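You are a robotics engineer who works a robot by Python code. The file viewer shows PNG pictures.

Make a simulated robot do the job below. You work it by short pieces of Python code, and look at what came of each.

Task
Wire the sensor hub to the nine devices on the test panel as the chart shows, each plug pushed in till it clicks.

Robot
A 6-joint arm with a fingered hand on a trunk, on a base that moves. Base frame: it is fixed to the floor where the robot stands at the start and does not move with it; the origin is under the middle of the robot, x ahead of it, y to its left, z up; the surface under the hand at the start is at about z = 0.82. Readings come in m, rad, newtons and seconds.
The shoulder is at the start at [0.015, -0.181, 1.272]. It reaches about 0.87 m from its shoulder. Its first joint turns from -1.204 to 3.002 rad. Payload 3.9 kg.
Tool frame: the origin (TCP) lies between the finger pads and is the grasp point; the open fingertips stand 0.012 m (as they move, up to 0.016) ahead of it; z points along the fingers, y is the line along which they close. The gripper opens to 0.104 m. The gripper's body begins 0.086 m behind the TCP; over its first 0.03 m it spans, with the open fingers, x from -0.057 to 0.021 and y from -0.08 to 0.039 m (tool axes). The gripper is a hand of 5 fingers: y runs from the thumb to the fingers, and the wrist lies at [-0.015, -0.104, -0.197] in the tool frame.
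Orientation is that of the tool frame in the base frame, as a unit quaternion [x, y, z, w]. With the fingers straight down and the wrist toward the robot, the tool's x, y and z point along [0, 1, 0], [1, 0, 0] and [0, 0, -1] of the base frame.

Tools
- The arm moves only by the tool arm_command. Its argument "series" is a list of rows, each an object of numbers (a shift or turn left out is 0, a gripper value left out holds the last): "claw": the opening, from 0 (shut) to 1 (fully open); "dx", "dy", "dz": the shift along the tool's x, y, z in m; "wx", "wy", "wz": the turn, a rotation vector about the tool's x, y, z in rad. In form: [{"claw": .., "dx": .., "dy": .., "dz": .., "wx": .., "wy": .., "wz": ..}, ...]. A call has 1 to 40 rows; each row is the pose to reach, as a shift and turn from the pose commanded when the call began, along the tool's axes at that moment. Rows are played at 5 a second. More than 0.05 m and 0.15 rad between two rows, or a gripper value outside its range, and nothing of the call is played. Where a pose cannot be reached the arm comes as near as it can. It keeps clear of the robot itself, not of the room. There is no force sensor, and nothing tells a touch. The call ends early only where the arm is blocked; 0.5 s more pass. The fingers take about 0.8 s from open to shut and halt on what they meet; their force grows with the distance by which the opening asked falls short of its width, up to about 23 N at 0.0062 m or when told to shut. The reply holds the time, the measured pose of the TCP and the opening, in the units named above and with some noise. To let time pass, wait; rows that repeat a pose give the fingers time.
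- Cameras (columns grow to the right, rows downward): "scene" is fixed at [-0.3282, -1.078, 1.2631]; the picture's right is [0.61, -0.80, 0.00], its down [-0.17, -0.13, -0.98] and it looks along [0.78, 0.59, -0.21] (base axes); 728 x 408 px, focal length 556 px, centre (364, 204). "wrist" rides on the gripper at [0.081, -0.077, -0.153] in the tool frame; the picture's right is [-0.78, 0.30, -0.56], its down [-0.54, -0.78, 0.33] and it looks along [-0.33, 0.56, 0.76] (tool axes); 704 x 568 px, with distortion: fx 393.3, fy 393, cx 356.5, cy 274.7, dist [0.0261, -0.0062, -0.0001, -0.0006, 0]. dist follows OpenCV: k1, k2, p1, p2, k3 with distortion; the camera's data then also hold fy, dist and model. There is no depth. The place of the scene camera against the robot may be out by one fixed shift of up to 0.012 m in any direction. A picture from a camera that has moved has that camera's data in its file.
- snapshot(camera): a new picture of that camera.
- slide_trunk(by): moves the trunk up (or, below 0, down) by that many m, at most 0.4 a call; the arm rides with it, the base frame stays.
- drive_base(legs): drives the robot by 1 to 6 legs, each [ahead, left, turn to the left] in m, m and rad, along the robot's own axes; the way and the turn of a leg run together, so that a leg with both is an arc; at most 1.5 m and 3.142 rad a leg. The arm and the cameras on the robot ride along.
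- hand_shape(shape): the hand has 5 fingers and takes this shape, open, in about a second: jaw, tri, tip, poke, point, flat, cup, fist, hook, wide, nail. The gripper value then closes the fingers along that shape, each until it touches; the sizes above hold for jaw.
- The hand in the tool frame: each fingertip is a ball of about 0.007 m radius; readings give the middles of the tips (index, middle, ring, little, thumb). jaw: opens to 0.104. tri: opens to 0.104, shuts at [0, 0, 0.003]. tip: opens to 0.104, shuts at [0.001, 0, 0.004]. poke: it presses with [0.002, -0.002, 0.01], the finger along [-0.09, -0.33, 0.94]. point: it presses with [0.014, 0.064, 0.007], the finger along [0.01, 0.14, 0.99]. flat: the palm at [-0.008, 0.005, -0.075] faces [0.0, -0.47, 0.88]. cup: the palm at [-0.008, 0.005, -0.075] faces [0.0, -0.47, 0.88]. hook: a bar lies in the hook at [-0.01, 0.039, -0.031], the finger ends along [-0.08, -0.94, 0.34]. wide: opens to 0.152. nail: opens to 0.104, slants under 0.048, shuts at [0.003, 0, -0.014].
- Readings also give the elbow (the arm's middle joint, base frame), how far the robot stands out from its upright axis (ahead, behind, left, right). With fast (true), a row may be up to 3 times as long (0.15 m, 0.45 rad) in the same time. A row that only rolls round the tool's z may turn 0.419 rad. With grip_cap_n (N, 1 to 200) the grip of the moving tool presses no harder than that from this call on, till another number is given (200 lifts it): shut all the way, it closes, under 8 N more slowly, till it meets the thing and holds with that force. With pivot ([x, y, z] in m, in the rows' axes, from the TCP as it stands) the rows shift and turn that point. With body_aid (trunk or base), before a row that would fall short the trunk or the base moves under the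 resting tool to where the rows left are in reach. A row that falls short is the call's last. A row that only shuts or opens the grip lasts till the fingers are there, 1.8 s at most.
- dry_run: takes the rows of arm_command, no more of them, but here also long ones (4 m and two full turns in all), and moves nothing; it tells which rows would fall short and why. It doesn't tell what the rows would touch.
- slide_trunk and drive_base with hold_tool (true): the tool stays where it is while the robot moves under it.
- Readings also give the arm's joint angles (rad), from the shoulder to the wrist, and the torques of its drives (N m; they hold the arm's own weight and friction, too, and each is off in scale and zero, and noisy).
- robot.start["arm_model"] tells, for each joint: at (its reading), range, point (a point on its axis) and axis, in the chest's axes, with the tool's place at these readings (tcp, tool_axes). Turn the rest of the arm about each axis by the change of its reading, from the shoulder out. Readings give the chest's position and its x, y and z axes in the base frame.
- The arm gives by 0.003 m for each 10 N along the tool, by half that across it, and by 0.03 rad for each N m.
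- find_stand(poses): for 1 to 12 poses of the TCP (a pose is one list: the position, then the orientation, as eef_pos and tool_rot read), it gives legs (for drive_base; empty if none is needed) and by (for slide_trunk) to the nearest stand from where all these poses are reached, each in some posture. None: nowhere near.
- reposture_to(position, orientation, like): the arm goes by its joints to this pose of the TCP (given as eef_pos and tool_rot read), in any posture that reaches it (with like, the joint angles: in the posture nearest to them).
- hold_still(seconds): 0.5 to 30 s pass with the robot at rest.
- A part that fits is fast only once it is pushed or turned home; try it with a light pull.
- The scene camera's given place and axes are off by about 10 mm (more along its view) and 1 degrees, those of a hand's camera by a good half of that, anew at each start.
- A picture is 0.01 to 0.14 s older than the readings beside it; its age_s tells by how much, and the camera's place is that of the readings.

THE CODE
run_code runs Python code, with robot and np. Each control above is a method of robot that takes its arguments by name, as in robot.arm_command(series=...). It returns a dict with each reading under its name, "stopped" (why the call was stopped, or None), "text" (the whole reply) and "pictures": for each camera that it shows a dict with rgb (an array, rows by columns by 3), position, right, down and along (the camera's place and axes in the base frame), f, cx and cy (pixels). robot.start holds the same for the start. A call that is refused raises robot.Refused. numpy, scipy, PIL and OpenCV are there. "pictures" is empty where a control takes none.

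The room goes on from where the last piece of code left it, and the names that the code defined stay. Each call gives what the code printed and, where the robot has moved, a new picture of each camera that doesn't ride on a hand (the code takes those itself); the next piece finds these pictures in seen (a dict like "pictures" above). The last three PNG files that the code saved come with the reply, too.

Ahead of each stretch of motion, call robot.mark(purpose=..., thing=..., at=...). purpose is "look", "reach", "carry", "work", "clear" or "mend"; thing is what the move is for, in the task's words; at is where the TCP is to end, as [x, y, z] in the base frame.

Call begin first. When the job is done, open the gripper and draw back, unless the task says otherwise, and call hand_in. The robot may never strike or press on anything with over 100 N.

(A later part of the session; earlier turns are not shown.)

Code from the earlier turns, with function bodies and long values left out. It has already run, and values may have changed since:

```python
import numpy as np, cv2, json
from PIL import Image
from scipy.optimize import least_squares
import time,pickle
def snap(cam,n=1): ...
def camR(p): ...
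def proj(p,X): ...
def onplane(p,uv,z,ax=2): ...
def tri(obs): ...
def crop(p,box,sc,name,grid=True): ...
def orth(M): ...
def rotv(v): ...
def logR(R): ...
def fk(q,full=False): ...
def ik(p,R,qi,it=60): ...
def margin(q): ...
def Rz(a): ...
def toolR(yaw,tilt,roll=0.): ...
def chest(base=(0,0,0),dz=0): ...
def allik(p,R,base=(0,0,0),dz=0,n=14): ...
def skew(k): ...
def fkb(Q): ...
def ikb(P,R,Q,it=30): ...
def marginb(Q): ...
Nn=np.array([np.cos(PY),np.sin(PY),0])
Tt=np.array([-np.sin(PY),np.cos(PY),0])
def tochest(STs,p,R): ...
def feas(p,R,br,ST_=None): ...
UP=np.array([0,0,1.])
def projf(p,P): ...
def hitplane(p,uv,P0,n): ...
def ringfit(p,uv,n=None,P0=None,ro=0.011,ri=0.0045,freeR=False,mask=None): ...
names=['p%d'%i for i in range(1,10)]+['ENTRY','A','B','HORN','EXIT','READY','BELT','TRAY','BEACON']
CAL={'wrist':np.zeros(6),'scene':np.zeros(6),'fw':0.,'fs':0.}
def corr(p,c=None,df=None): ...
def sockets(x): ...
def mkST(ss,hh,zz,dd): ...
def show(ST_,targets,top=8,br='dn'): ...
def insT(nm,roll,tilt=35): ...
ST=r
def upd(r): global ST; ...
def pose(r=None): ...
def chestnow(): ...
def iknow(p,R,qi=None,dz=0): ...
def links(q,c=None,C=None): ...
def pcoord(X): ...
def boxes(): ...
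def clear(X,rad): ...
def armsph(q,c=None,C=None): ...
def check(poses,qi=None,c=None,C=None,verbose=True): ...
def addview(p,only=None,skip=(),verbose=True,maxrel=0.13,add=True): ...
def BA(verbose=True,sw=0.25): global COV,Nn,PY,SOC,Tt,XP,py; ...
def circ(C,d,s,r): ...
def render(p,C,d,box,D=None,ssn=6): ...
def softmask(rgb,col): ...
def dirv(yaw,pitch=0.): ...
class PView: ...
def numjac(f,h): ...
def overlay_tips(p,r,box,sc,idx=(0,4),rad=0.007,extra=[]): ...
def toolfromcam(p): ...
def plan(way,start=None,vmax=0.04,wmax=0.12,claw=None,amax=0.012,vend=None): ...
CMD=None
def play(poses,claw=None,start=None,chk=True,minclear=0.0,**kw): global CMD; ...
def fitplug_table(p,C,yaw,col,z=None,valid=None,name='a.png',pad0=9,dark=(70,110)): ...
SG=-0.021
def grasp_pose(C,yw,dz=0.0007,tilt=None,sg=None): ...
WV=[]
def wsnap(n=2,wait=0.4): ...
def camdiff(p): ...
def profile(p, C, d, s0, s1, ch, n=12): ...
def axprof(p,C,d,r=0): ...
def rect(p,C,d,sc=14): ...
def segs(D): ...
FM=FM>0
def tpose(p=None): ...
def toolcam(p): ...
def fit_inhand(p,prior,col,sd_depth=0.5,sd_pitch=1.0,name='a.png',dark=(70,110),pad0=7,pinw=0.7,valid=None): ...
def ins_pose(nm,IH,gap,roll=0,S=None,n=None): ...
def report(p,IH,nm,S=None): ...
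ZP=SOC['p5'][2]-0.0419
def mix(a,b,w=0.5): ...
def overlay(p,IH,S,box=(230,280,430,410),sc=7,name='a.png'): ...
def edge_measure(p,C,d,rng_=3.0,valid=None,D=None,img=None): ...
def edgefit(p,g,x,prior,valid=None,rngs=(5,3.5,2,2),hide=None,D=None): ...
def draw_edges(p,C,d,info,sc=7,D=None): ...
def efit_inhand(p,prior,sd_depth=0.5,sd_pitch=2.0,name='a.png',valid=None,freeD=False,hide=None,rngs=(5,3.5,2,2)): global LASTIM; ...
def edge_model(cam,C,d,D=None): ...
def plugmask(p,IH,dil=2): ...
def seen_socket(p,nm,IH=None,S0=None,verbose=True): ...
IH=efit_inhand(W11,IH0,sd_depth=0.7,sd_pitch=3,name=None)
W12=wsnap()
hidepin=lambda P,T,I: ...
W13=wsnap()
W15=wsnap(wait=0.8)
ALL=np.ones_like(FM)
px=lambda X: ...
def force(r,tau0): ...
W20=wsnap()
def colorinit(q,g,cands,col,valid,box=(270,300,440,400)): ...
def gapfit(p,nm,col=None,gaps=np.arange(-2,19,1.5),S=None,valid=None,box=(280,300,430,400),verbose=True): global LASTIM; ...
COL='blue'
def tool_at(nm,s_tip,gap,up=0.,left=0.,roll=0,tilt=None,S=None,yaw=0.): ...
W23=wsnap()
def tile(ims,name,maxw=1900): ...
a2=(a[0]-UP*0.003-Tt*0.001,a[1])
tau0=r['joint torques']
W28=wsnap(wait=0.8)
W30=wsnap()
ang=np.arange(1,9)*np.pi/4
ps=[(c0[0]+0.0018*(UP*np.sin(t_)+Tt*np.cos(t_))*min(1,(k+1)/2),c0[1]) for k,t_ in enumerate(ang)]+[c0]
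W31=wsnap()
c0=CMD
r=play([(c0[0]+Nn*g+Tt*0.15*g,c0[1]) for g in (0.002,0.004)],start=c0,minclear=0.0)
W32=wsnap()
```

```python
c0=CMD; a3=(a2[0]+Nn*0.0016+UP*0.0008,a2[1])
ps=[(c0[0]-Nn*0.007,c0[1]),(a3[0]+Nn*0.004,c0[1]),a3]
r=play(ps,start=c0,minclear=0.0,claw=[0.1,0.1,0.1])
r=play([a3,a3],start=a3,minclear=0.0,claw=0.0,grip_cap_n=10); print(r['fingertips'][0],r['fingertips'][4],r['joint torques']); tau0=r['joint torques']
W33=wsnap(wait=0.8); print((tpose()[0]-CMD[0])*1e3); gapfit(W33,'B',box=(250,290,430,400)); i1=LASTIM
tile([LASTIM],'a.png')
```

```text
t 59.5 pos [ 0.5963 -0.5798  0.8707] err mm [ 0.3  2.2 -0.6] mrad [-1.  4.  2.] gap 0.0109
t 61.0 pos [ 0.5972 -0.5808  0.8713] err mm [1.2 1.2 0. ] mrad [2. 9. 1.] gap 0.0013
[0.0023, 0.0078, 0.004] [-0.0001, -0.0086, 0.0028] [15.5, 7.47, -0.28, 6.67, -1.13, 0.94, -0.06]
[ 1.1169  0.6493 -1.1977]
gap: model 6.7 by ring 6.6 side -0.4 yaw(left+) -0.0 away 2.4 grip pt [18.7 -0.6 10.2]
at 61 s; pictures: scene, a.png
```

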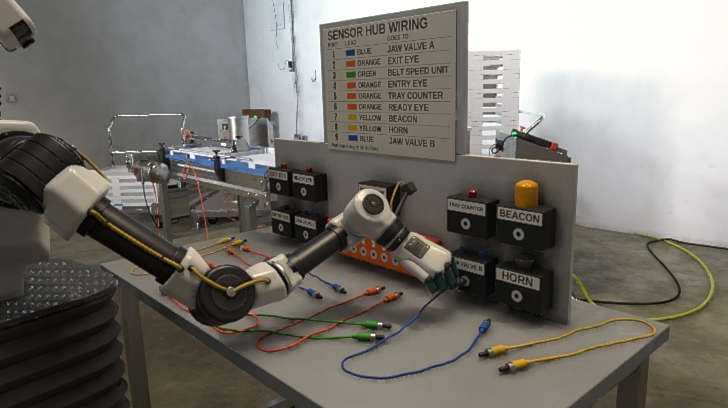

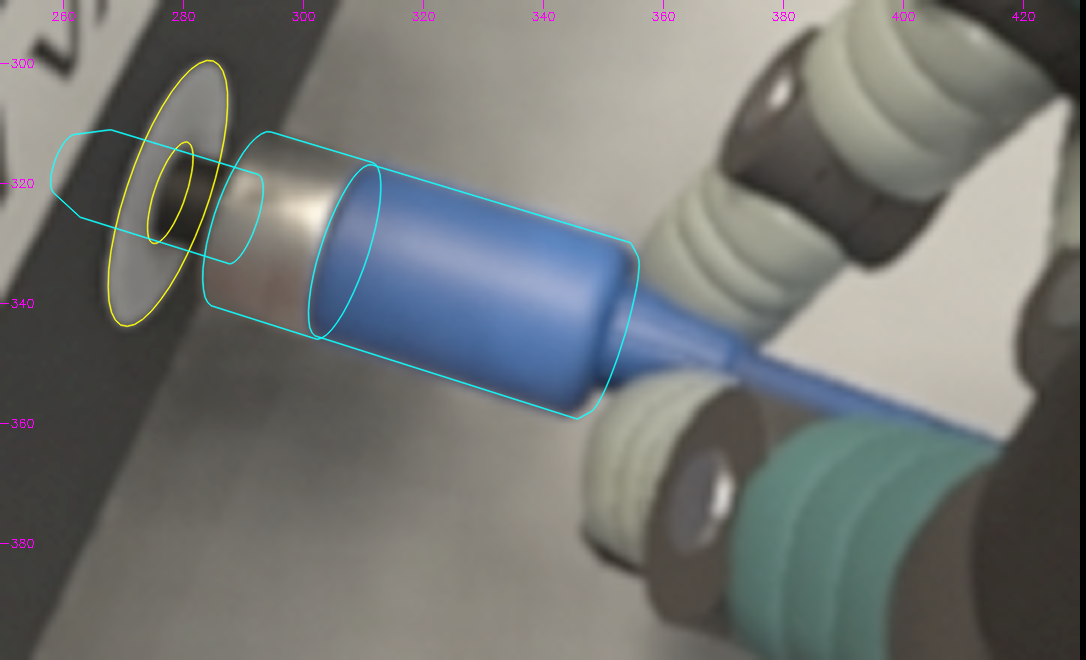

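```python
robot.mark(purpose='work',thing='blue plug into JAW VALVE B',at=tool_at('B',-0.036,0.0)[0].tolist())
r=play([(a3[0]+Nn*g-UP*0.1*max(0,g-0.003),a3[1]) for g in (0.003,0.006,0.009,0.012,0.015)],start=a3,minclear=0.0); print(r['fingertips'][0],r['fingertips'][4],force(r,tau0))
W34=wsnap(); print((tpose()[0]-CMD[0])*1e3); gapfit(W34,'B',box=(250,290,430,400))
tile([LASTIM],'a.png')
```

```text
t 62.3 pos [ 0.6022 -0.5834  0.8711] err mm [-8.6  1.3  1. ] mrad [ 1. 15. -6.] gap 0.0002
[0.0015, 0.0079, 0.0043] [-0.003, -0.0081, 0.0032] [20.1 -0.4 -0.7]
[-7.907  -1.6339  0.8636]
gap: model 5.1 by ring 5.8 side -2.2 yaw(left+) 2.7 away 1.1 grip pt [14.5 -1.2  7.6]
at 62 s; pictures: scene, a.png
```

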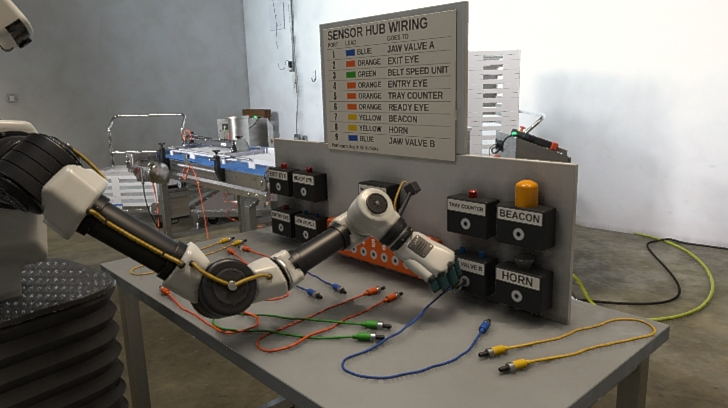

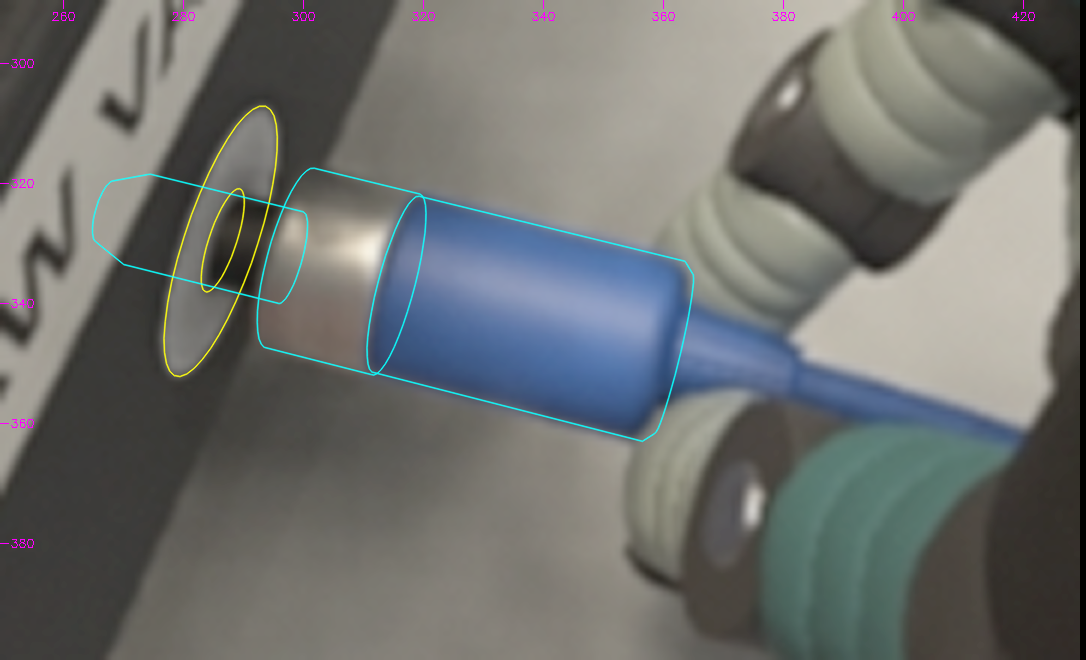

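```python
c0=CMD
r=play([(c0[0]+Nn*g+Tt*t_,c0[1]) for g,t_ in ((0.0005,0.001),(0.001,0.002),(0.002,0.0025))],start=c0,minclear=0.0); print(r['fingertips'][0],r['fingertips'][4],force(r,tau0))
W35=wsnap(); print((tpose()[0]-CMD[0])*1e3); gapfit(W35,'B',box=(250,290,430,400))
tile([LASTIM],'a.png')
```

```text
t 63.2 pos [ 0.606  -0.5828  0.8709] err mm [-7.2 -0.2  0.8] mrad [ 1. 13. -6.] gap 0.0002
[0.001, 0.0091, 0.0035] [-0.0029, -0.0077, 0.0032] [15.1  0.6 -0.3]
[-5.2411 -0.3878 -0.6551]
gap: model -0.0 by ring 0.3 side 0.1 yaw(left+) 0.4 away 1.4 grip pt [15.2 -0.3  7.8]
at 63 s; pictures: scene, a.png
```

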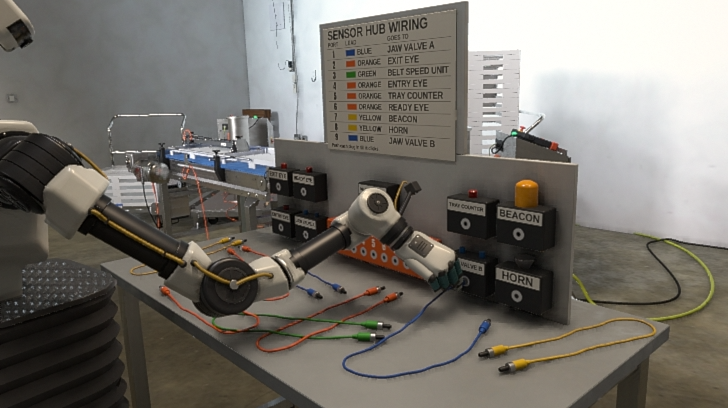

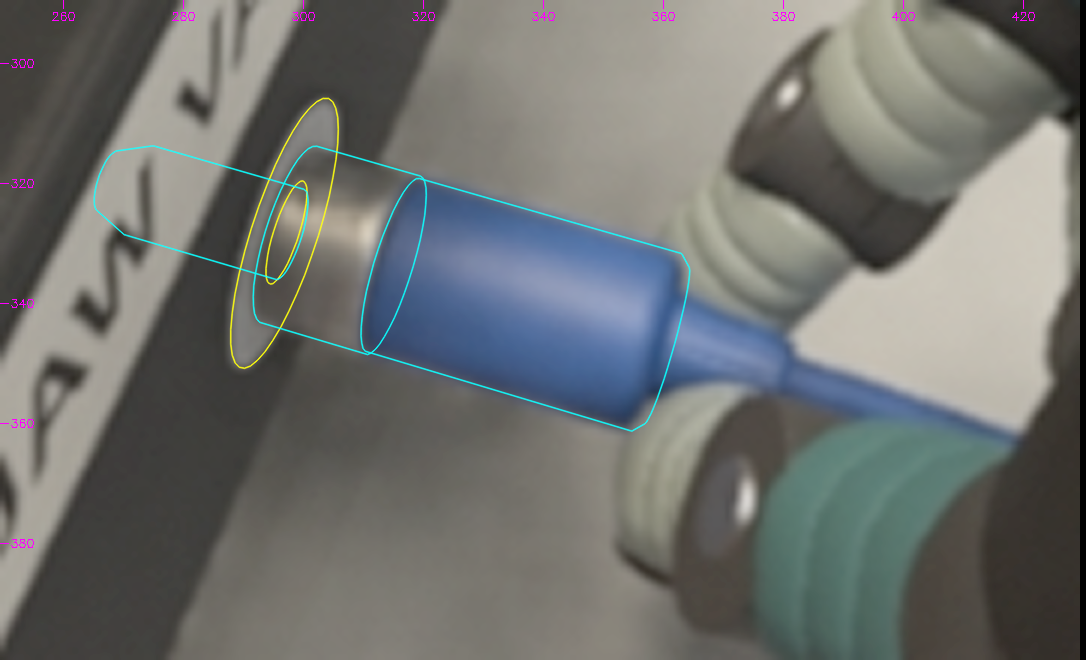

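```python
c0=CMD
r=play([(c0[0]-Nn*g+UP*0.1*min(g,0.008),c0[1]) for g in (0.004,0.008,0.012,0.015)],start=c0,minclear=0.0); print(r['fingertips'][0],r['fingertips'][4],force(r,tau0))
W36=wsnap(); print((tpose()[0]-CMD[0])*1e3); gapfit(W36,'B',box=(250,290,430,400))
tile([LASTIM],'a.png')
Image.fromarray(W36['rgb']).resize((1408,1136),Image.BICUBIC).save('b.png')
```

```text
t 64.5 pos [ 0.6025 -0.5802  0.8687] err mm [ 4.  -0.3 -2.2] mrad [1. 4. 3.] gap 0.0001
[0.0022, 0.0084, 0.0053] [0.0014, -0.0072, 0.0027] [-8.7  2.2  2.9]
[ 3.4589 -0.1487 -3.1269]
gap: model 1.6 by ring 0.7 side -0.3 yaw(left+) -0.3 away 3.5 grip pt [20.6  1.3  8.5]
at 64 s; pictures: scene, a.png, b.png
```

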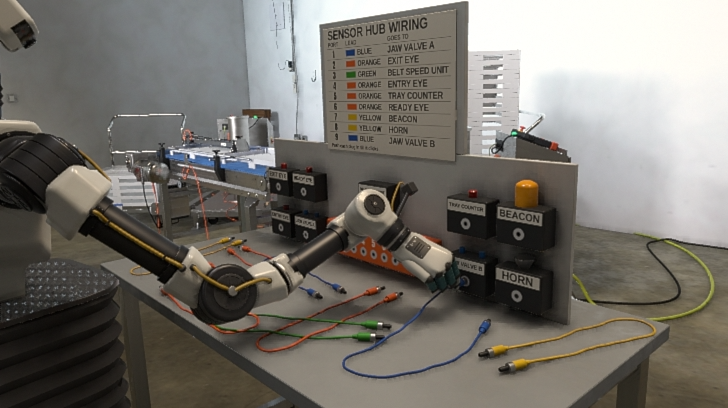

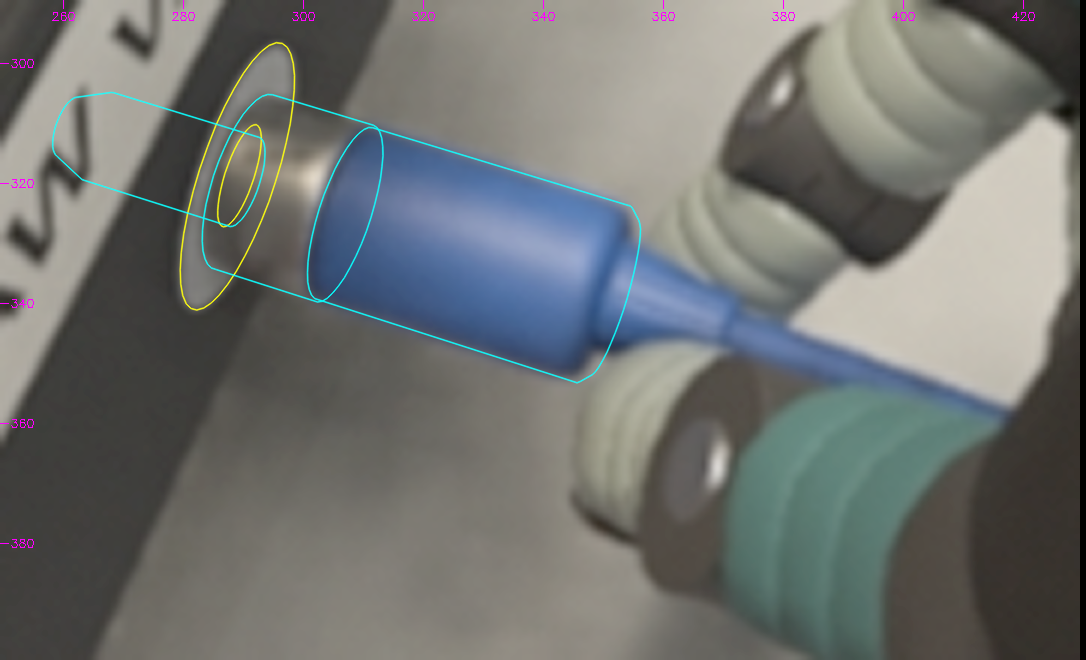

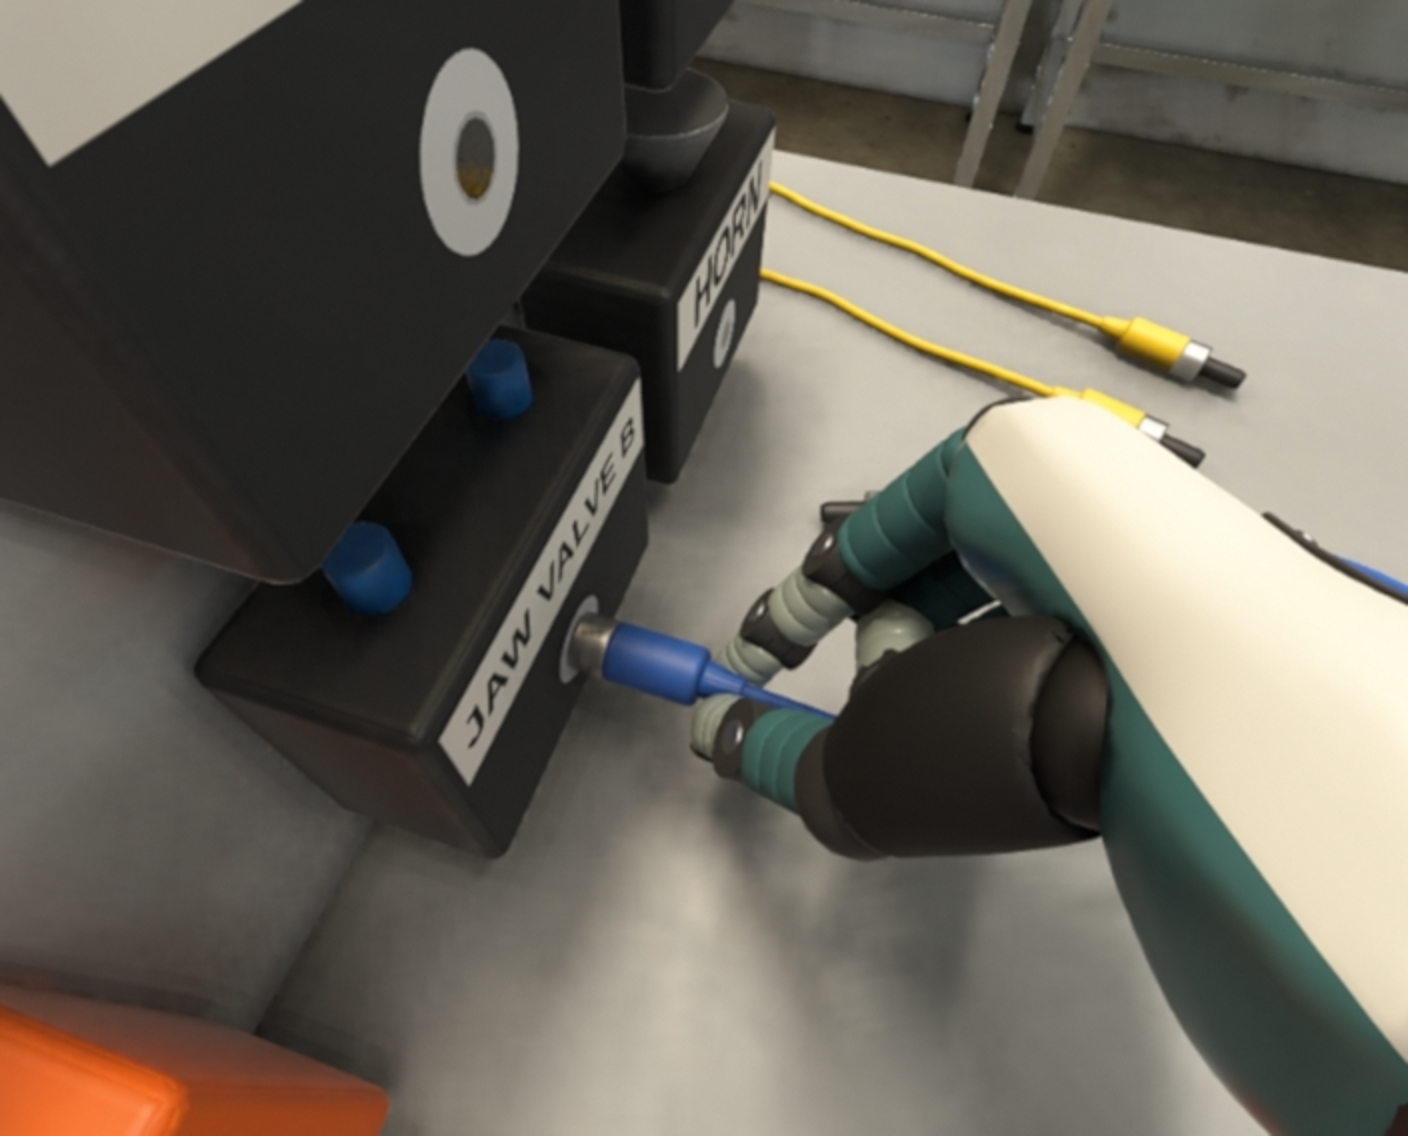

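```python
def ssnap(n=4): 
    time.sleep(0.2); return snap('scene',n)
def find_plug(p,C,yaw,col,z=None,valid=None,span=8,dyaw=(-24,-12,0,12,24),name='a.png',edges=True,freez=0.,step=2.0):
    """coarse colour search, then edge fit, of a plug lying on the table; C = collar front guess"""
    z=ZP if z is None else z; q=corr(p); H,W=q['rgb'].shape[:2]; valid=np.ones((H,W),bool) if valid is None else valid
    G0=np.r_[C[:2],z]+dirv(np.radians(yaw))*SG
    def g(x):
        d=dirv(np.radians(x[2]),np.radians(x[4]) if len(x)>3 else 0.); return G0+np.r_[x[:2],x[3] if len(x)>3 else 0]*1e-3-d*SG,d
    uv=projf(q,G0+np.array([[a,b,c] for a in(-1,1) for b in(-1,1) for c in(-.2,.2)])*(0.04+span*1e-3)); lo=np.maximum(uv.min(0).astype(int),0); hi=np.minimum(uv.max(0).astype(int)+1,[W,H]); box=(lo[0],lo[1],hi[0],hi[1])
    mc=softmask(q['rgb'][lo[1]:hi[1],lo[0]:hi[0]],col); L=q['rgb'][lo[1]:hi[1],lo[0]:hi[0]].max(-1).astype(np.float32); mp=np.clip((95-L)/40,0,1)*(1-mc); v=valid[lo[1]:hi[1],lo[0]:hi[0]]
    def score(x):
        a,b,c=render(q,*g(x),box,ssn=1 if W==704 else 3); return ((c*(mc-0.5)-b*(mc-0.2)+a*(mp-0.3-mc))*v).sum()
    x=np.array([0,0,yaw],float)
    for sp,st,dy in [(span,max(step,span/4),dyaw),(max(step,span/4),max(step,span/4)/2,(-8,-4,0,4,8))]:
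        gs=np.arange(-sp,sp+.01,st); cands=[x+[a,b,c] for a in gs for b in gs for c in dy]; x=max(cands,key=score)
    if edges:
        if freez: x,info=edgefit(q,g,np.r_[x,0,0],lambda x:[x[3]/freez,x[4]/(2*freez)],valid,rngs=(3.5,2.5,2))
        else: x,info=edgefit(q,g,x,lambda x:[],valid,rngs=(3.5,2.5,2))
        im=draw_edges(q,*g(x),info,sc=6); e,w,I,res=info; qual='n %d med %.2f'%((w>0).sum(),np.median(np.abs(res[w>0])))
    else:
        vv=PView(q,*g(x),col,pad=3,valid=valid,dark=(40,80),pinw=0.4); f=lambda x:vv.res(*g(x),0.7)
        x=least_squares(f,x,jac=numjac(f,[.4,.4,1.]),max_nfev=12).x; im=vv.draw(*g(x),10); qual=''
    global LASTIM; LASTIM=im
    if name: Image.fromarray(im).save(name)
    print('plug at',g(x)[0],'yaw %.1f'%x[2],'shift',np.delete(x,2).round(1),qual)
    return g(x)[0],x[2]
TILT=35; ZC=0.8311-ZP   # camera-based TCP height over the plug's axis when the tips touch the table
def grasp_pose(C,yw,press=0.0,B=False):
    R=toolR(yw,TILT); p=C+dirv(np.radians(yw))*SG-R@np.array([0.0005,-0.0005,0.0035]); p[2]=ZP+ZC-press
    return p,R
def ramp(a,b,n,i0=0,i1=None):
    i1=n if i1 is None else i1
    return list(np.interp(np.arange(1,n+1),[i0,i1],[a,b]))
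Sx=ssnap(); C,yw=find_plug(Sx,np.array([0.566,-0.672]),7,'blue',edges=False,name=None); i1=LASTIM
gp,gR=grasp_pose(C,yw)
robot.mark(purpose='clear',thing='blue plug in JAW VALVE B',at=(CMD[0]+UP*0.03).tolist())
c0=CMD; n0=(c0[0]+Nn*0.004,c0[1])
play([n0,n0],start=c0,claw=0.22)
robot.mark(purpose='reach',thing='other plug of the blue lead',at=gp.tolist())
ps=plan([(n0[0]-Nn*0.012+UP*0.035,n0[1]),(gp+UP*0.055,gR),(gp+UP*0.03,gR)],start=n0,vmax=0.03)
r=play(ps,start=n0,claw=ramp(0.22,0.42,len(ps),1,len(ps)-2))
W=wsnap(wait=0.6); C,yw=find_plug(W,C,yw,'blue',span=4,dyaw=(-8,0,8),name=None)
tile([i1,LASTIM],'a.png')
```

```text
plug at [ 0.5694 -0.6746  0.8287] yaw 9.9 shift [ 3.6 -3.6] 
t 65.4 pos [ 0.6012 -0.5811  0.8723] err mm [-1.2 -0.5  1.4] mrad [0. 4. 0.] gap 0.0245
t 67.4 pos [ 0.5474 -0.678   0.8607] err mm [ 0.9  1.1 -0.4] mrad [3. 6. 2.] gap 0.0428
plug at [ 0.5674 -0.6743  0.8287] yaw 9.8 shift [-2.   0.3] n 107 med 0.18
at 67 s; pictures: scene, a.png
```

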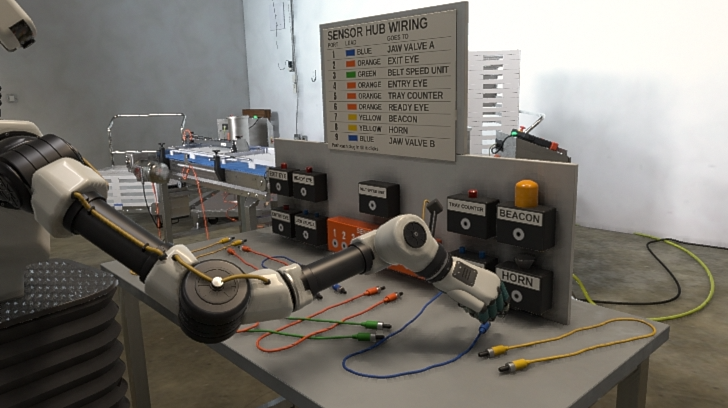

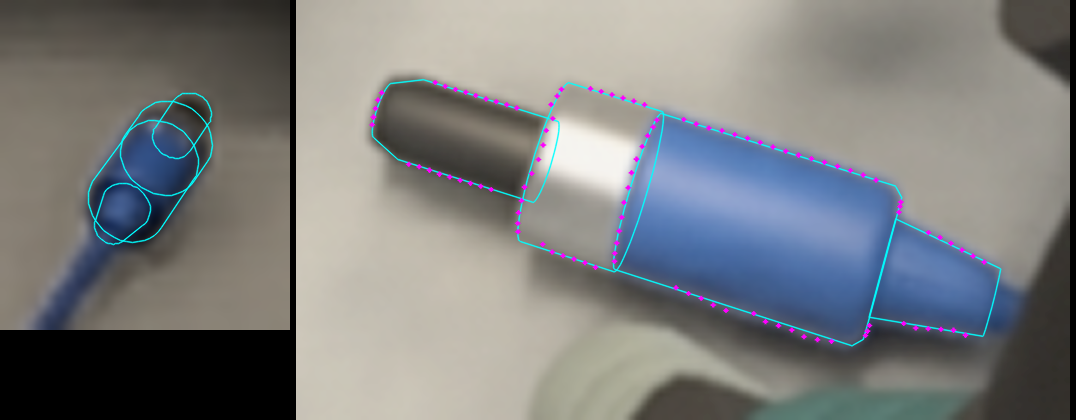

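```python
D0=np.array([np.cos(np.radians(35)),0,np.sin(np.radians(35))]); IHN=(np.array([0.0008,-0.0008,0.003])-D0*SG,D0)
def inhand(p,prior,col=None,search=True,sd_depth=0.7,sd_pitch=3,hide=None,valid=None):
    col=col or COL; valid=FM if valid is None else valid
    if search:
        q=toolcam(p); C0,d0=prior; G0=C0+d0*SG; vv=G0-q['position']; vv-=d0*(vv@d0); vv/=np.linalg.norm(vv); a=np.cross(d0,vv)
        def g(x):
            d=d0+a*np.radians(x[2]); d/=np.linalg.norm(d); return G0+(d0*x[0]+a*x[1])*1e-3-d*SG,d
        box=(270,300,440,400); mc=softmask(q['rgb'][box[1]:box[3],box[0]:box[2]],col); L=q['rgb'][box[1]:box[3],box[0]:box[2]].max(-1).astype(np.float32); mp=np.clip((85-L)/40,0,1)*(1-mc); v=valid[box[1]:box[3],box[0]:box[2]]
        def score(x):
            a_,b,c=render(q,*g(x),box,ssn=1); return ((c*(mc-0.5)-b*(mc-0.2)+0.7*a_*(mp-0.3))*v).sum()
        x=max([(i,j,k) for i in np.arange(-6,6.1,1.5) for j in (-2,-1,0,1,2) for k in (-9,-6,-3,0,3,6,9)],key=score); prior2=g(x)
        if np.abs(x).max()>2: print('search',x)
    else: prior2=prior
    return efit_inhand(p,prior2,sd_depth=sd_depth,sd_pitch=sd_pitch,name=None,hide=hide,valid=valid,rngs=(3.5,2.5,2))
def grab(C,yw,open_=0.28,press=0.003,thing='plug'):
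    global IH,CT
    gp,gR=grasp_pose(C,yw,press); st=tpose()
    ps=plan([(gp+UP*0.012,gR),(gp,gR)],start=st,vmax=0.012,amax=0.008,vend=0.004)
    play(ps,start=st,claw=open_,minclear=-0.006)
    r=upd(robot.arm_command(series=[{'claw':0.0}],grip_cap_n=12))
    W=wsnap(); P,R=tpose(); print('gap',r['finger_gap'],r['fingertips'][0],r['fingertips'][4],'height over nominal contact mm %.1f'%((P[2]-ZP-ZC)*1e3))
    IH=inhand(W,IHN); return r
r=grab(C,yw); i1=LASTIM
```

```text
t 68.8 pos [ 0.5411 -0.6793  0.8322] err mm [-3.3 -0.5  4.1] mrad [-3. -1.  5.] gap 0.0292
gap 0.0188 [0.0024, 0.011, 0.0038] [0.0024, -0.0126, 0.0024] height over nominal contact mm -2.2
search (np.float64(1.5), -1, 3)
in hand: d(along,side,depth mm; yaw,away deg) [ 0.01  0.28 -0.94 -1.92 -1.14] grip pt [ 2.7 -0.5  2.9] dir [ 0.825 -0.025  0.564] n 76 med 0.11
at 70 s; pictures: scene
```

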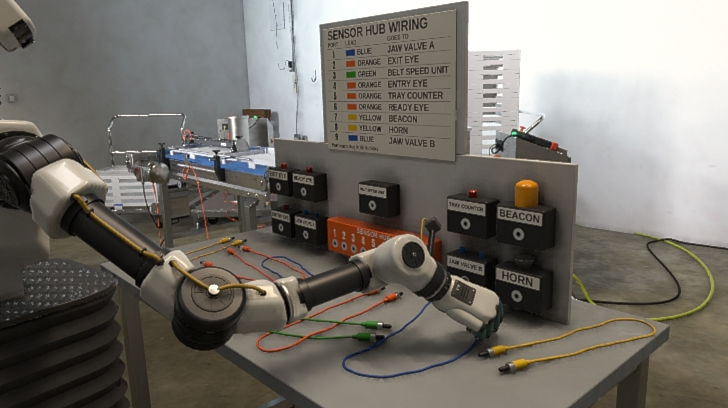

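```python
def carry(nm,via=[],lift=0.04,stand=0.028,vmax=0.035,roll=0,start=None,thing='plug'):
    cs=CMD if start is None else start; pre=ins_pose(nm,IH,stand,roll)
    robot.mark(purpose='carry',thing=thing,at=ins_pose(nm,IH,0.007,roll)[0].tolist())
    way=([(cs[0]+UP*lift,cs[1])] if lift else [])+list(via)+[(pre[0]-Nn*0.015,pre[1]),pre]
    return play(plan(way,start=cs,vmax=vmax,amax=0.008,vend=0.005),start=cs,minclear=-0.006)
def look(nm,search=True,add=False):
    global IH,SK
    W=wsnap(); IH=inhand(W,IH,search=search)
    if add: addview(W,verbose=False,skip=DONE)
    S=seen_socket(W,nm,IH,verbose=True)
    if S is not None: SK=S
    else: print('ring not seen'); SK=SOC[nm]
    c,d=report(W,IH,nm,SK); global LASTIM; LASTIM=(255*(overlay(W,IH,SK,box=(240,285,430,405),sc=5,name=None)/255.)**0.7).astype(np.uint8)
    return (c+d*0.016)*1e3,d
DONE=['B']
pre=ins_pose('p9',IH,0.028)
r=carry('p9',via=[(np.array([0.54,-0.62,0.915]),toolR(0,35)),(pre[0]-Nn*0.04+UP*0.035-Tt*0.03,pre[1])],lift=0.05,thing='blue plug to port 9')
e,d=look('p9',add=True); tile([i1,LASTIM],'a.png')
```

```text
t 73.2 pos [ 0.614  -0.4559  0.8729] err mm [-2.   0.8  1.4] mrad [-5.  0.  1.] gap 0.0136
in hand: d(along,side,depth mm; yaw,away deg) [-0.07  0.14  0.64  0.26 -1.  ] grip pt [ 2.  -1.3  3.7] dir [ 0.833 -0.037  0.553] n 76 med 0.11
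ring rel 0.05 c 93 seen - model mm (n,t,z) [-0.03 -0.22  0.09]
collar (n,t,z) mm [-29.04   1.23  -1.02] tip [-13.04   1.45  -0.73] yaw,pitch deg [0.78 1.05]
at 73 s; pictures: scene, a.png
```

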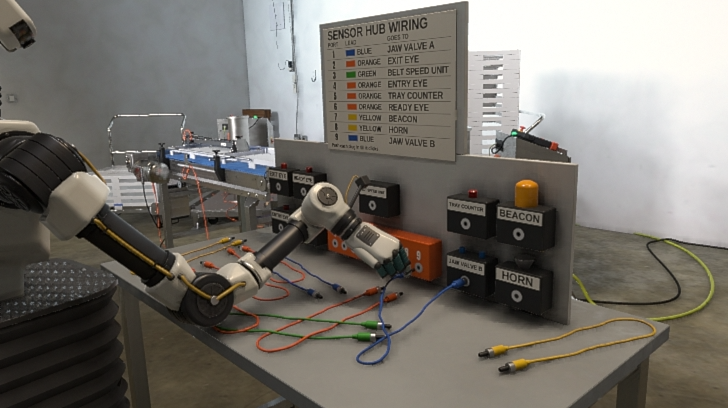

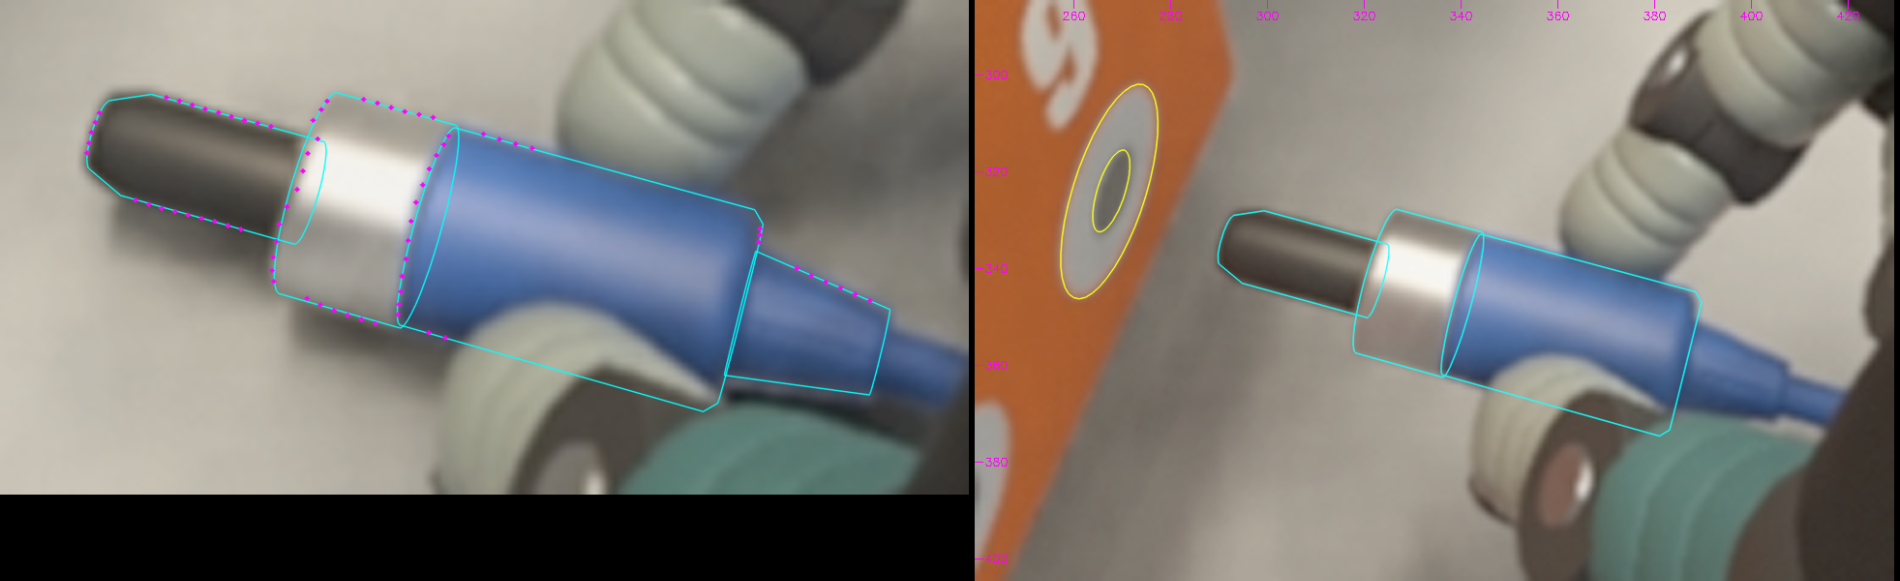

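```python
def enter(nm,gaps=(0.024,0.020,0.017,0.014,0.011,0.008,0.006),roll=0,thing='plug',bias=(0,0)):
    global tau0,GAP,IH,GX
    robot.mark(purpose='work',thing=thing,at=ins_pose(nm,IH,0,roll,S=SK)[0].tolist())
    st=tpose(); tau0=ST['joint torques']; ps=[]
    for g in gaps:
        p,R=ins_pose(nm,IH,g,roll,S=SK); k=max(0,0.012-g); ps.append((p+Tt*(0.1*k+bias[0])+UP*(bias[1]-0.05*k),R))
    r=play(ps,start=st,minclear=0.003); W=wsnap(); print('force',force(r,tau0),r['fingertips'][0],r['fingertips'][4],'pose err',(np.array([Nn,Tt,UP])@(tpose()[0]-CMD[0])*1e3).round(1))
    GAP,ih,GX=gapfit(W,nm,S=SK); return GAP
enter('p9',thing='blue plug into port 9'); tile([LASTIM],'a.png')
```

```text
t 75.1 pos [ 0.6362 -0.4614  0.8734] err mm [-1.4 -0.3  1. ] mrad [-1.  0. -3.] gap 0.0
force [-1.8  2.1  1.5] [0.0012, 0.0068, 0.0053] [0.0, -0.0068, 0.0035] pose err [ 0.4 -0.7  0. ]
gap: model 16.1 by ring 16.4 side 4.3 yaw(left+) 2.6 away 3.4 grip pt [-5.9 -4.3 -3.3]
at 76 s; pictures: scene, a.png
```

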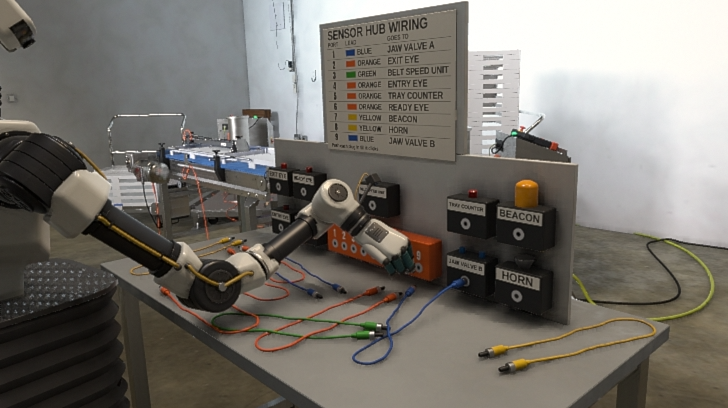

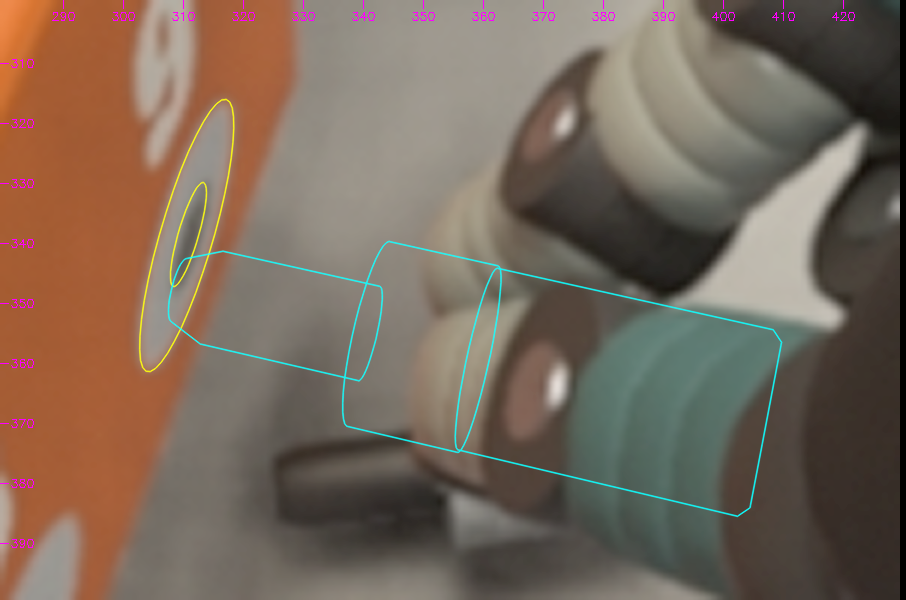

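```python
Wd=WV[-1]; print('tip',onplane(corr(Wd),np.array([325.5,381.]),ZP),'collar',onplane(corr(Wd),np.array([354.,379.]),ZP))
def refine(p,IHm=None,skip=(),verbose=True,only=None,sp=0.0008,sr=0.002):
    """pose of this picture refined on all visible rings; returns corrected camera dict"""
    q=corr(p); ob={}; mask=None if IHm is None else plugmask(p,IHm)
    for nm in names:
        if nm in skip or (only and nm not in only): continue
        d=SOC[nm]-q['position']
        if d@q['along']<0.04 or d@Nn/np.linalg.norm(d)<0.1 or np.linalg.norm(d)>0.5: continue
        uv=projf(q,SOC[nm])
        if not(8<uv[0]<696 and 8<uv[1]<560): continue
        o=ringfit(q,uv,P0=SOC[nm],ro=0.01125,ri=0.0043,mask=mask)
        if o is None or o['c'][1]<15: continue
        if np.abs(o['x'][:2]).max()>1.5:
            o=ringfit(q,o['uv'],P0=SOC[nm],ro=0.01125,ri=0.0043,mask=mask)
            if o is None: continue
        if o['rel']<0.13 and o['c'][1]>25 and o['x'][2]<1.6 and np.linalg.norm(o['uv']-uv)*np.linalg.norm(d)/393<0.006: ob[nm]=o['uv']
    X=np.array([SOC[k] for k in ob]).reshape(-1,3); U=np.array(list(ob.values())).reshape(-1,2)
    f=lambda e:np.r_[(projf(corr(p,CAL['wrist']+e),X)-U).ravel()/0.15,e[:3]/sp,e[3:]/sr]
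    so=least_squares(f,np.zeros(6),x_scale=1e-3,loss='soft_l1',f_scale=2); e=so.x; q2=corr(p,CAL['wrist']+e); cov=np.linalg.inv(so.jac.T@so.jac)
    if verbose: print('rings',list(ob),'res px',np.abs(projf(q2,X)-U).max().round(2) if len(ob) else None,'e mm',(e[:3]*1e3).round(1),'mrad',(e[3:]*1e3).round(1),'sd depth %.2f'%(1e3*cov[2,2]**.5))
    return q2,ob
def world2tool(p,q2):
    """(R,t) mapping world points into the tool frame, by the refined camera"""
    tc=toolcam(p); R=camR(tc)@camR(q2).T; return R,tc['position']-R@q2['position']
for W in (W12,W13,W15,W20,W23,W28,W33,W35):
    gp_,ih,x=gapfit(W,'B',valid=ALL if W in (W15,W23) else None,verbose=False)
    q2,ob=refine(W,ih); Rw,tw=world2tool(W,q2)
    S_,n_=Rw@SOC['B']+tw,Rw@Nn
    C_,d_=efit_inhand(W,ih,sd_depth=5,sd_pitch=8,name=None,hide=lambda P_,T,I:(I//2!=4)&((P_-S_)@n_<-0.004),valid=ALL if W in (W15,W23) else None,rngs=(2.5,2))
    B_=np.array([Nn,Tt,UP])@Rw.T; cc=B_@(C_-S_); dd=B_@d_; print('   collar',(cc*1e3).round(1),'axis at depth 4mm',((cc+dd*(0.004-cc[0]))*1e3).round(2),'yaw,pitch',np.degrees(dd[1:]).round(1))
```

```text
tip [ 0.6614 -0.4611  0.8287] collar [ 0.6455 -0.464   0.8287]
Traceback (most recent call last):
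  File "code60", line 27, in <module>
    gp_,ih,x=gapfit(W,'B',valid=ALL if W in (W15,W23) else None,verbose=False)
                                       ^^^^^^^^^^^^^^
ValueError: The truth value of an array with more than one element is ambiguous. Use a.any() or a.all()
at 76 s; pictures: none, as the robot has not moved
```

```python
for W,op in ((W12,0),(W13,0),(W15,1),(W20,0),(W23,1),(W28,0),(W33,0),(W35,0)):
    gp_,ih,x=gapfit(W,'B',valid=ALL if op else None,verbose=False)
    q2,ob=refine(W,ih); Rw,tw=world2tool(W,q2)
    S_,n_=Rw@SOC['B']+tw,Rw@Nn
    C_,d_=efit_inhand(W,ih,sd_depth=5,sd_pitch=8,name=None,hide=lambda P_,T,I:(I//2!=4)&((P_-S_)@n_<-0.004),valid=ALL if op else None,rngs=(2.5,2))
    B_=np.array([Nn,Tt,UP])@Rw.T; cc=B_@(C_-S_); dd=B_@d_; print('   collar',(cc*1e3).round(1),'axis at depth 4mm',((cc+dd*(0.004-cc[0]))*1e3).round(2),'yaw,pitch',np.degrees(dd[1:]).round(1))
Wp=WV[-2]; q2,ob=refine(Wp,IH); Rw,tw=world2tool(Wp,q2); S_=Rw@SOC['p9']+tw; B_=np.array([Nn,Tt,UP])@Rw.T
for sd in (0.7,5):
    C_,d_=efit_inhand(Wp,IH,sd_depth=sd,sd_pitch=8,name=None,rngs=(2.5,2)); print('p9 look: tip',(B_@(C_+d_*0.016-S_)*1e3).round(2),np.degrees(B_@d_)[1:].round(1))
q2,ob=refine(Wd); print((q2['position']-corr(Wd)['position'])*1e3)
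P,R=tpose(Wd); Rw,tw=world2tool(Wd,q2); B_=np.array([Nn,Tt,UP])@Rw.T; print('where the plug would have been',(B_@(IH[0]+IH[1]*0.016-(Rw@SOC['p9']+tw))*1e3).round(2))
Image.fromarray(Wd['rgb']).resize((1408,1136),Image.BICUBIC).save('a.png')
```

```text
rings ['B', 'HORN', 'TRAY'] res px 0.02 e mm [ 0.2 -0.4 -0.8] mrad [-0.1  0.3 -0.7] sd depth 0.18
in hand: d(along,side,depth mm; yaw,away deg) [-0.   -0.01  0.77  0.03  0.68] grip pt [-0.9 -0.1  3.7] dir [ 0.856 -0.051  0.515] n 53 med 0.24
   collar [-11.6  -0.6  -1.2] axis at depth 4mm [ 3.97  0.15 -0.48] yaw,pitch [2.6 2.6]
rings ['B', 'HORN', 'TRAY'] res px 0.02 e mm [1.2 0.  0.6] mrad [-0.9 -0.5  0.4] sd depth 0.18
in hand: d(along,side,depth mm; yaw,away deg) [ 0.1  -0.01 -0.31 -0.03 -1.94] grip pt [-2.3 -0.2  2.8] dir [ 0.85  -0.056  0.524] n 48 med 0.19
   collar [-6.7  0.1  0.1] axis at depth 4mm [3.98 0.64 0.48] yaw,pitch [2.9 1.9]
rings ['B', 'HORN', 'TRAY'] res px 0.03 e mm [-0.1 -0.1 -0.9] mrad [-1.1 -1.4  0.6] sd depth 0.18
in hand: d(along,side,depth mm; yaw,away deg) [-0.02  0.    0.21  0.    0.72] grip pt [ 0.2 -1.6  2.8] dir [0.833 0.001 0.553] n 85 med 0.16
   collar [-6.9  0.3  0.2] axis at depth 4mm [4.   0.27 0.23] yaw,pitch [-0.3  0.3]
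rings ['B', 'HORN', 'TRAY'] res px 0.05 e mm [ 0.   0.4 -1.3] mrad [-1.6 -1.5 -1. ] sd depth 0.17
in hand: d(along,side,depth mm; yaw,away deg) [-0.05  0.    0.43 -0.02  1.35] grip pt [-0.  -0.3  0.2] dir [0.835 0.006 0.551] n 57 med 0.15
   collar [-13.7  -0.2  -0.1] axis at depth 4mm [ 4.   -0.34 -0.  ] yaw,pitch [-0.5  0.4]
rings ['B', 'HORN', 'TRAY'] res px 0.02 e mm [-0.7  0.  -1.1] mrad [-0.7 -0.6 -0.4] sd depth 0.16
in hand: d(along,side,depth mm; yaw,away deg) [ 0.03 -0.   -0.08 -0.03 -1.07] grip pt [19.5  0.6 13.3] dir [ 0.853 -0.008  0.521] n 89 med 0.12
   collar [-9.2  0.7  1.2] axis at depth 4mm [3.99 0.8  1.7 ] yaw,pitch [0.5 2.1]
rings ['B', 'HORN', 'TRAY'] res px 0.03 e mm [-0.5  0.1 -1.2] mrad [-0.4 -1.  -1.3] sd depth 0.16
in hand: d(along,side,depth mm; yaw,away deg) [ 0.07  0.    0.09  0.01 -1.08] grip pt [18.7 -1.  11.3] dir [ 0.859 -0.017  0.511] n 76 med 0.15
   collar [-8.6  0.6  0.9] axis at depth 4mm [3.98 0.79 1.54] yaw,pitch [1.  2.8]
rings ['B', 'HORN', 'TRAY'] res px 0.04 e mm [-0.1  0.6 -0.7] mrad [ 0.4  0.  -0.3] sd depth 0.16
in hand: d(along,side,depth mm; yaw,away deg) [-0.24  0.   -0.82 -0.03 -0.76] grip pt [19.  -0.9  9.5] dir [0.819 0.012 0.574] n 76 med 0.12
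   collar [-7.   1.1  1.8] axis at depth 4mm [4.   0.99 1.54] yaw,pitch [-0.7 -1.5]
rings ['B', 'HORN', 'TRAY'] res px 0.05 e mm [ 0.7  0.1 -0.3] mrad [ 0.1 -1.6 -0.6] sd depth 0.17
in hand: d(along,side,depth mm; yaw,away deg) [-0.05 -0.    0.15  0.04  1.78] grip pt [15.1 -0.3  7.9] dir [0.807 0.005 0.59 ] n 48 med 0.10
   collar [-0.5 -0.1 -0.4] axis at depth 4mm [ 3.99 -0.17 -0.64] yaw,pitch [-0.8 -3. ]
rings ['p7', 'p8', 'p9', 'HORN'] res px 0.04 e mm [-0.   0.2 -0.3] mrad [-0. -0.  0.] sd depth 0.17
in hand: d(along,side,depth mm; yaw,away deg) [ 0.06 -0.01  0.37  0.03 -0.27] grip pt [ 1.9 -1.2  4. ] dir [ 0.835 -0.039  0.549] n 76 med 0.12
p9 look: tip [-13.04   1.49  -0.68] [0.9 1.3]
in hand: d(along,side,depth mm; yaw,away deg) [ 0.21 -0.03  1.18  0.06 -0.88] grip pt [ 1.6 -0.8  4.7] dir [ 0.84  -0.044  0.541] n 75 med 0.11
p9 look: tip [-12.89   1.33  -1.06] [1.2 1.8]
rings ['p7', 'p8', 'p9'] res px 0.11 e mm [ 0.1  0.5 -0.1] mrad [-0.3  0.3  0.1] sd depth 0.21
[-0.1207  0.4667 -0.2423]
where the plug would have been [10.05  0.11 -0.59]
at 76 s; pictures: a.png
```

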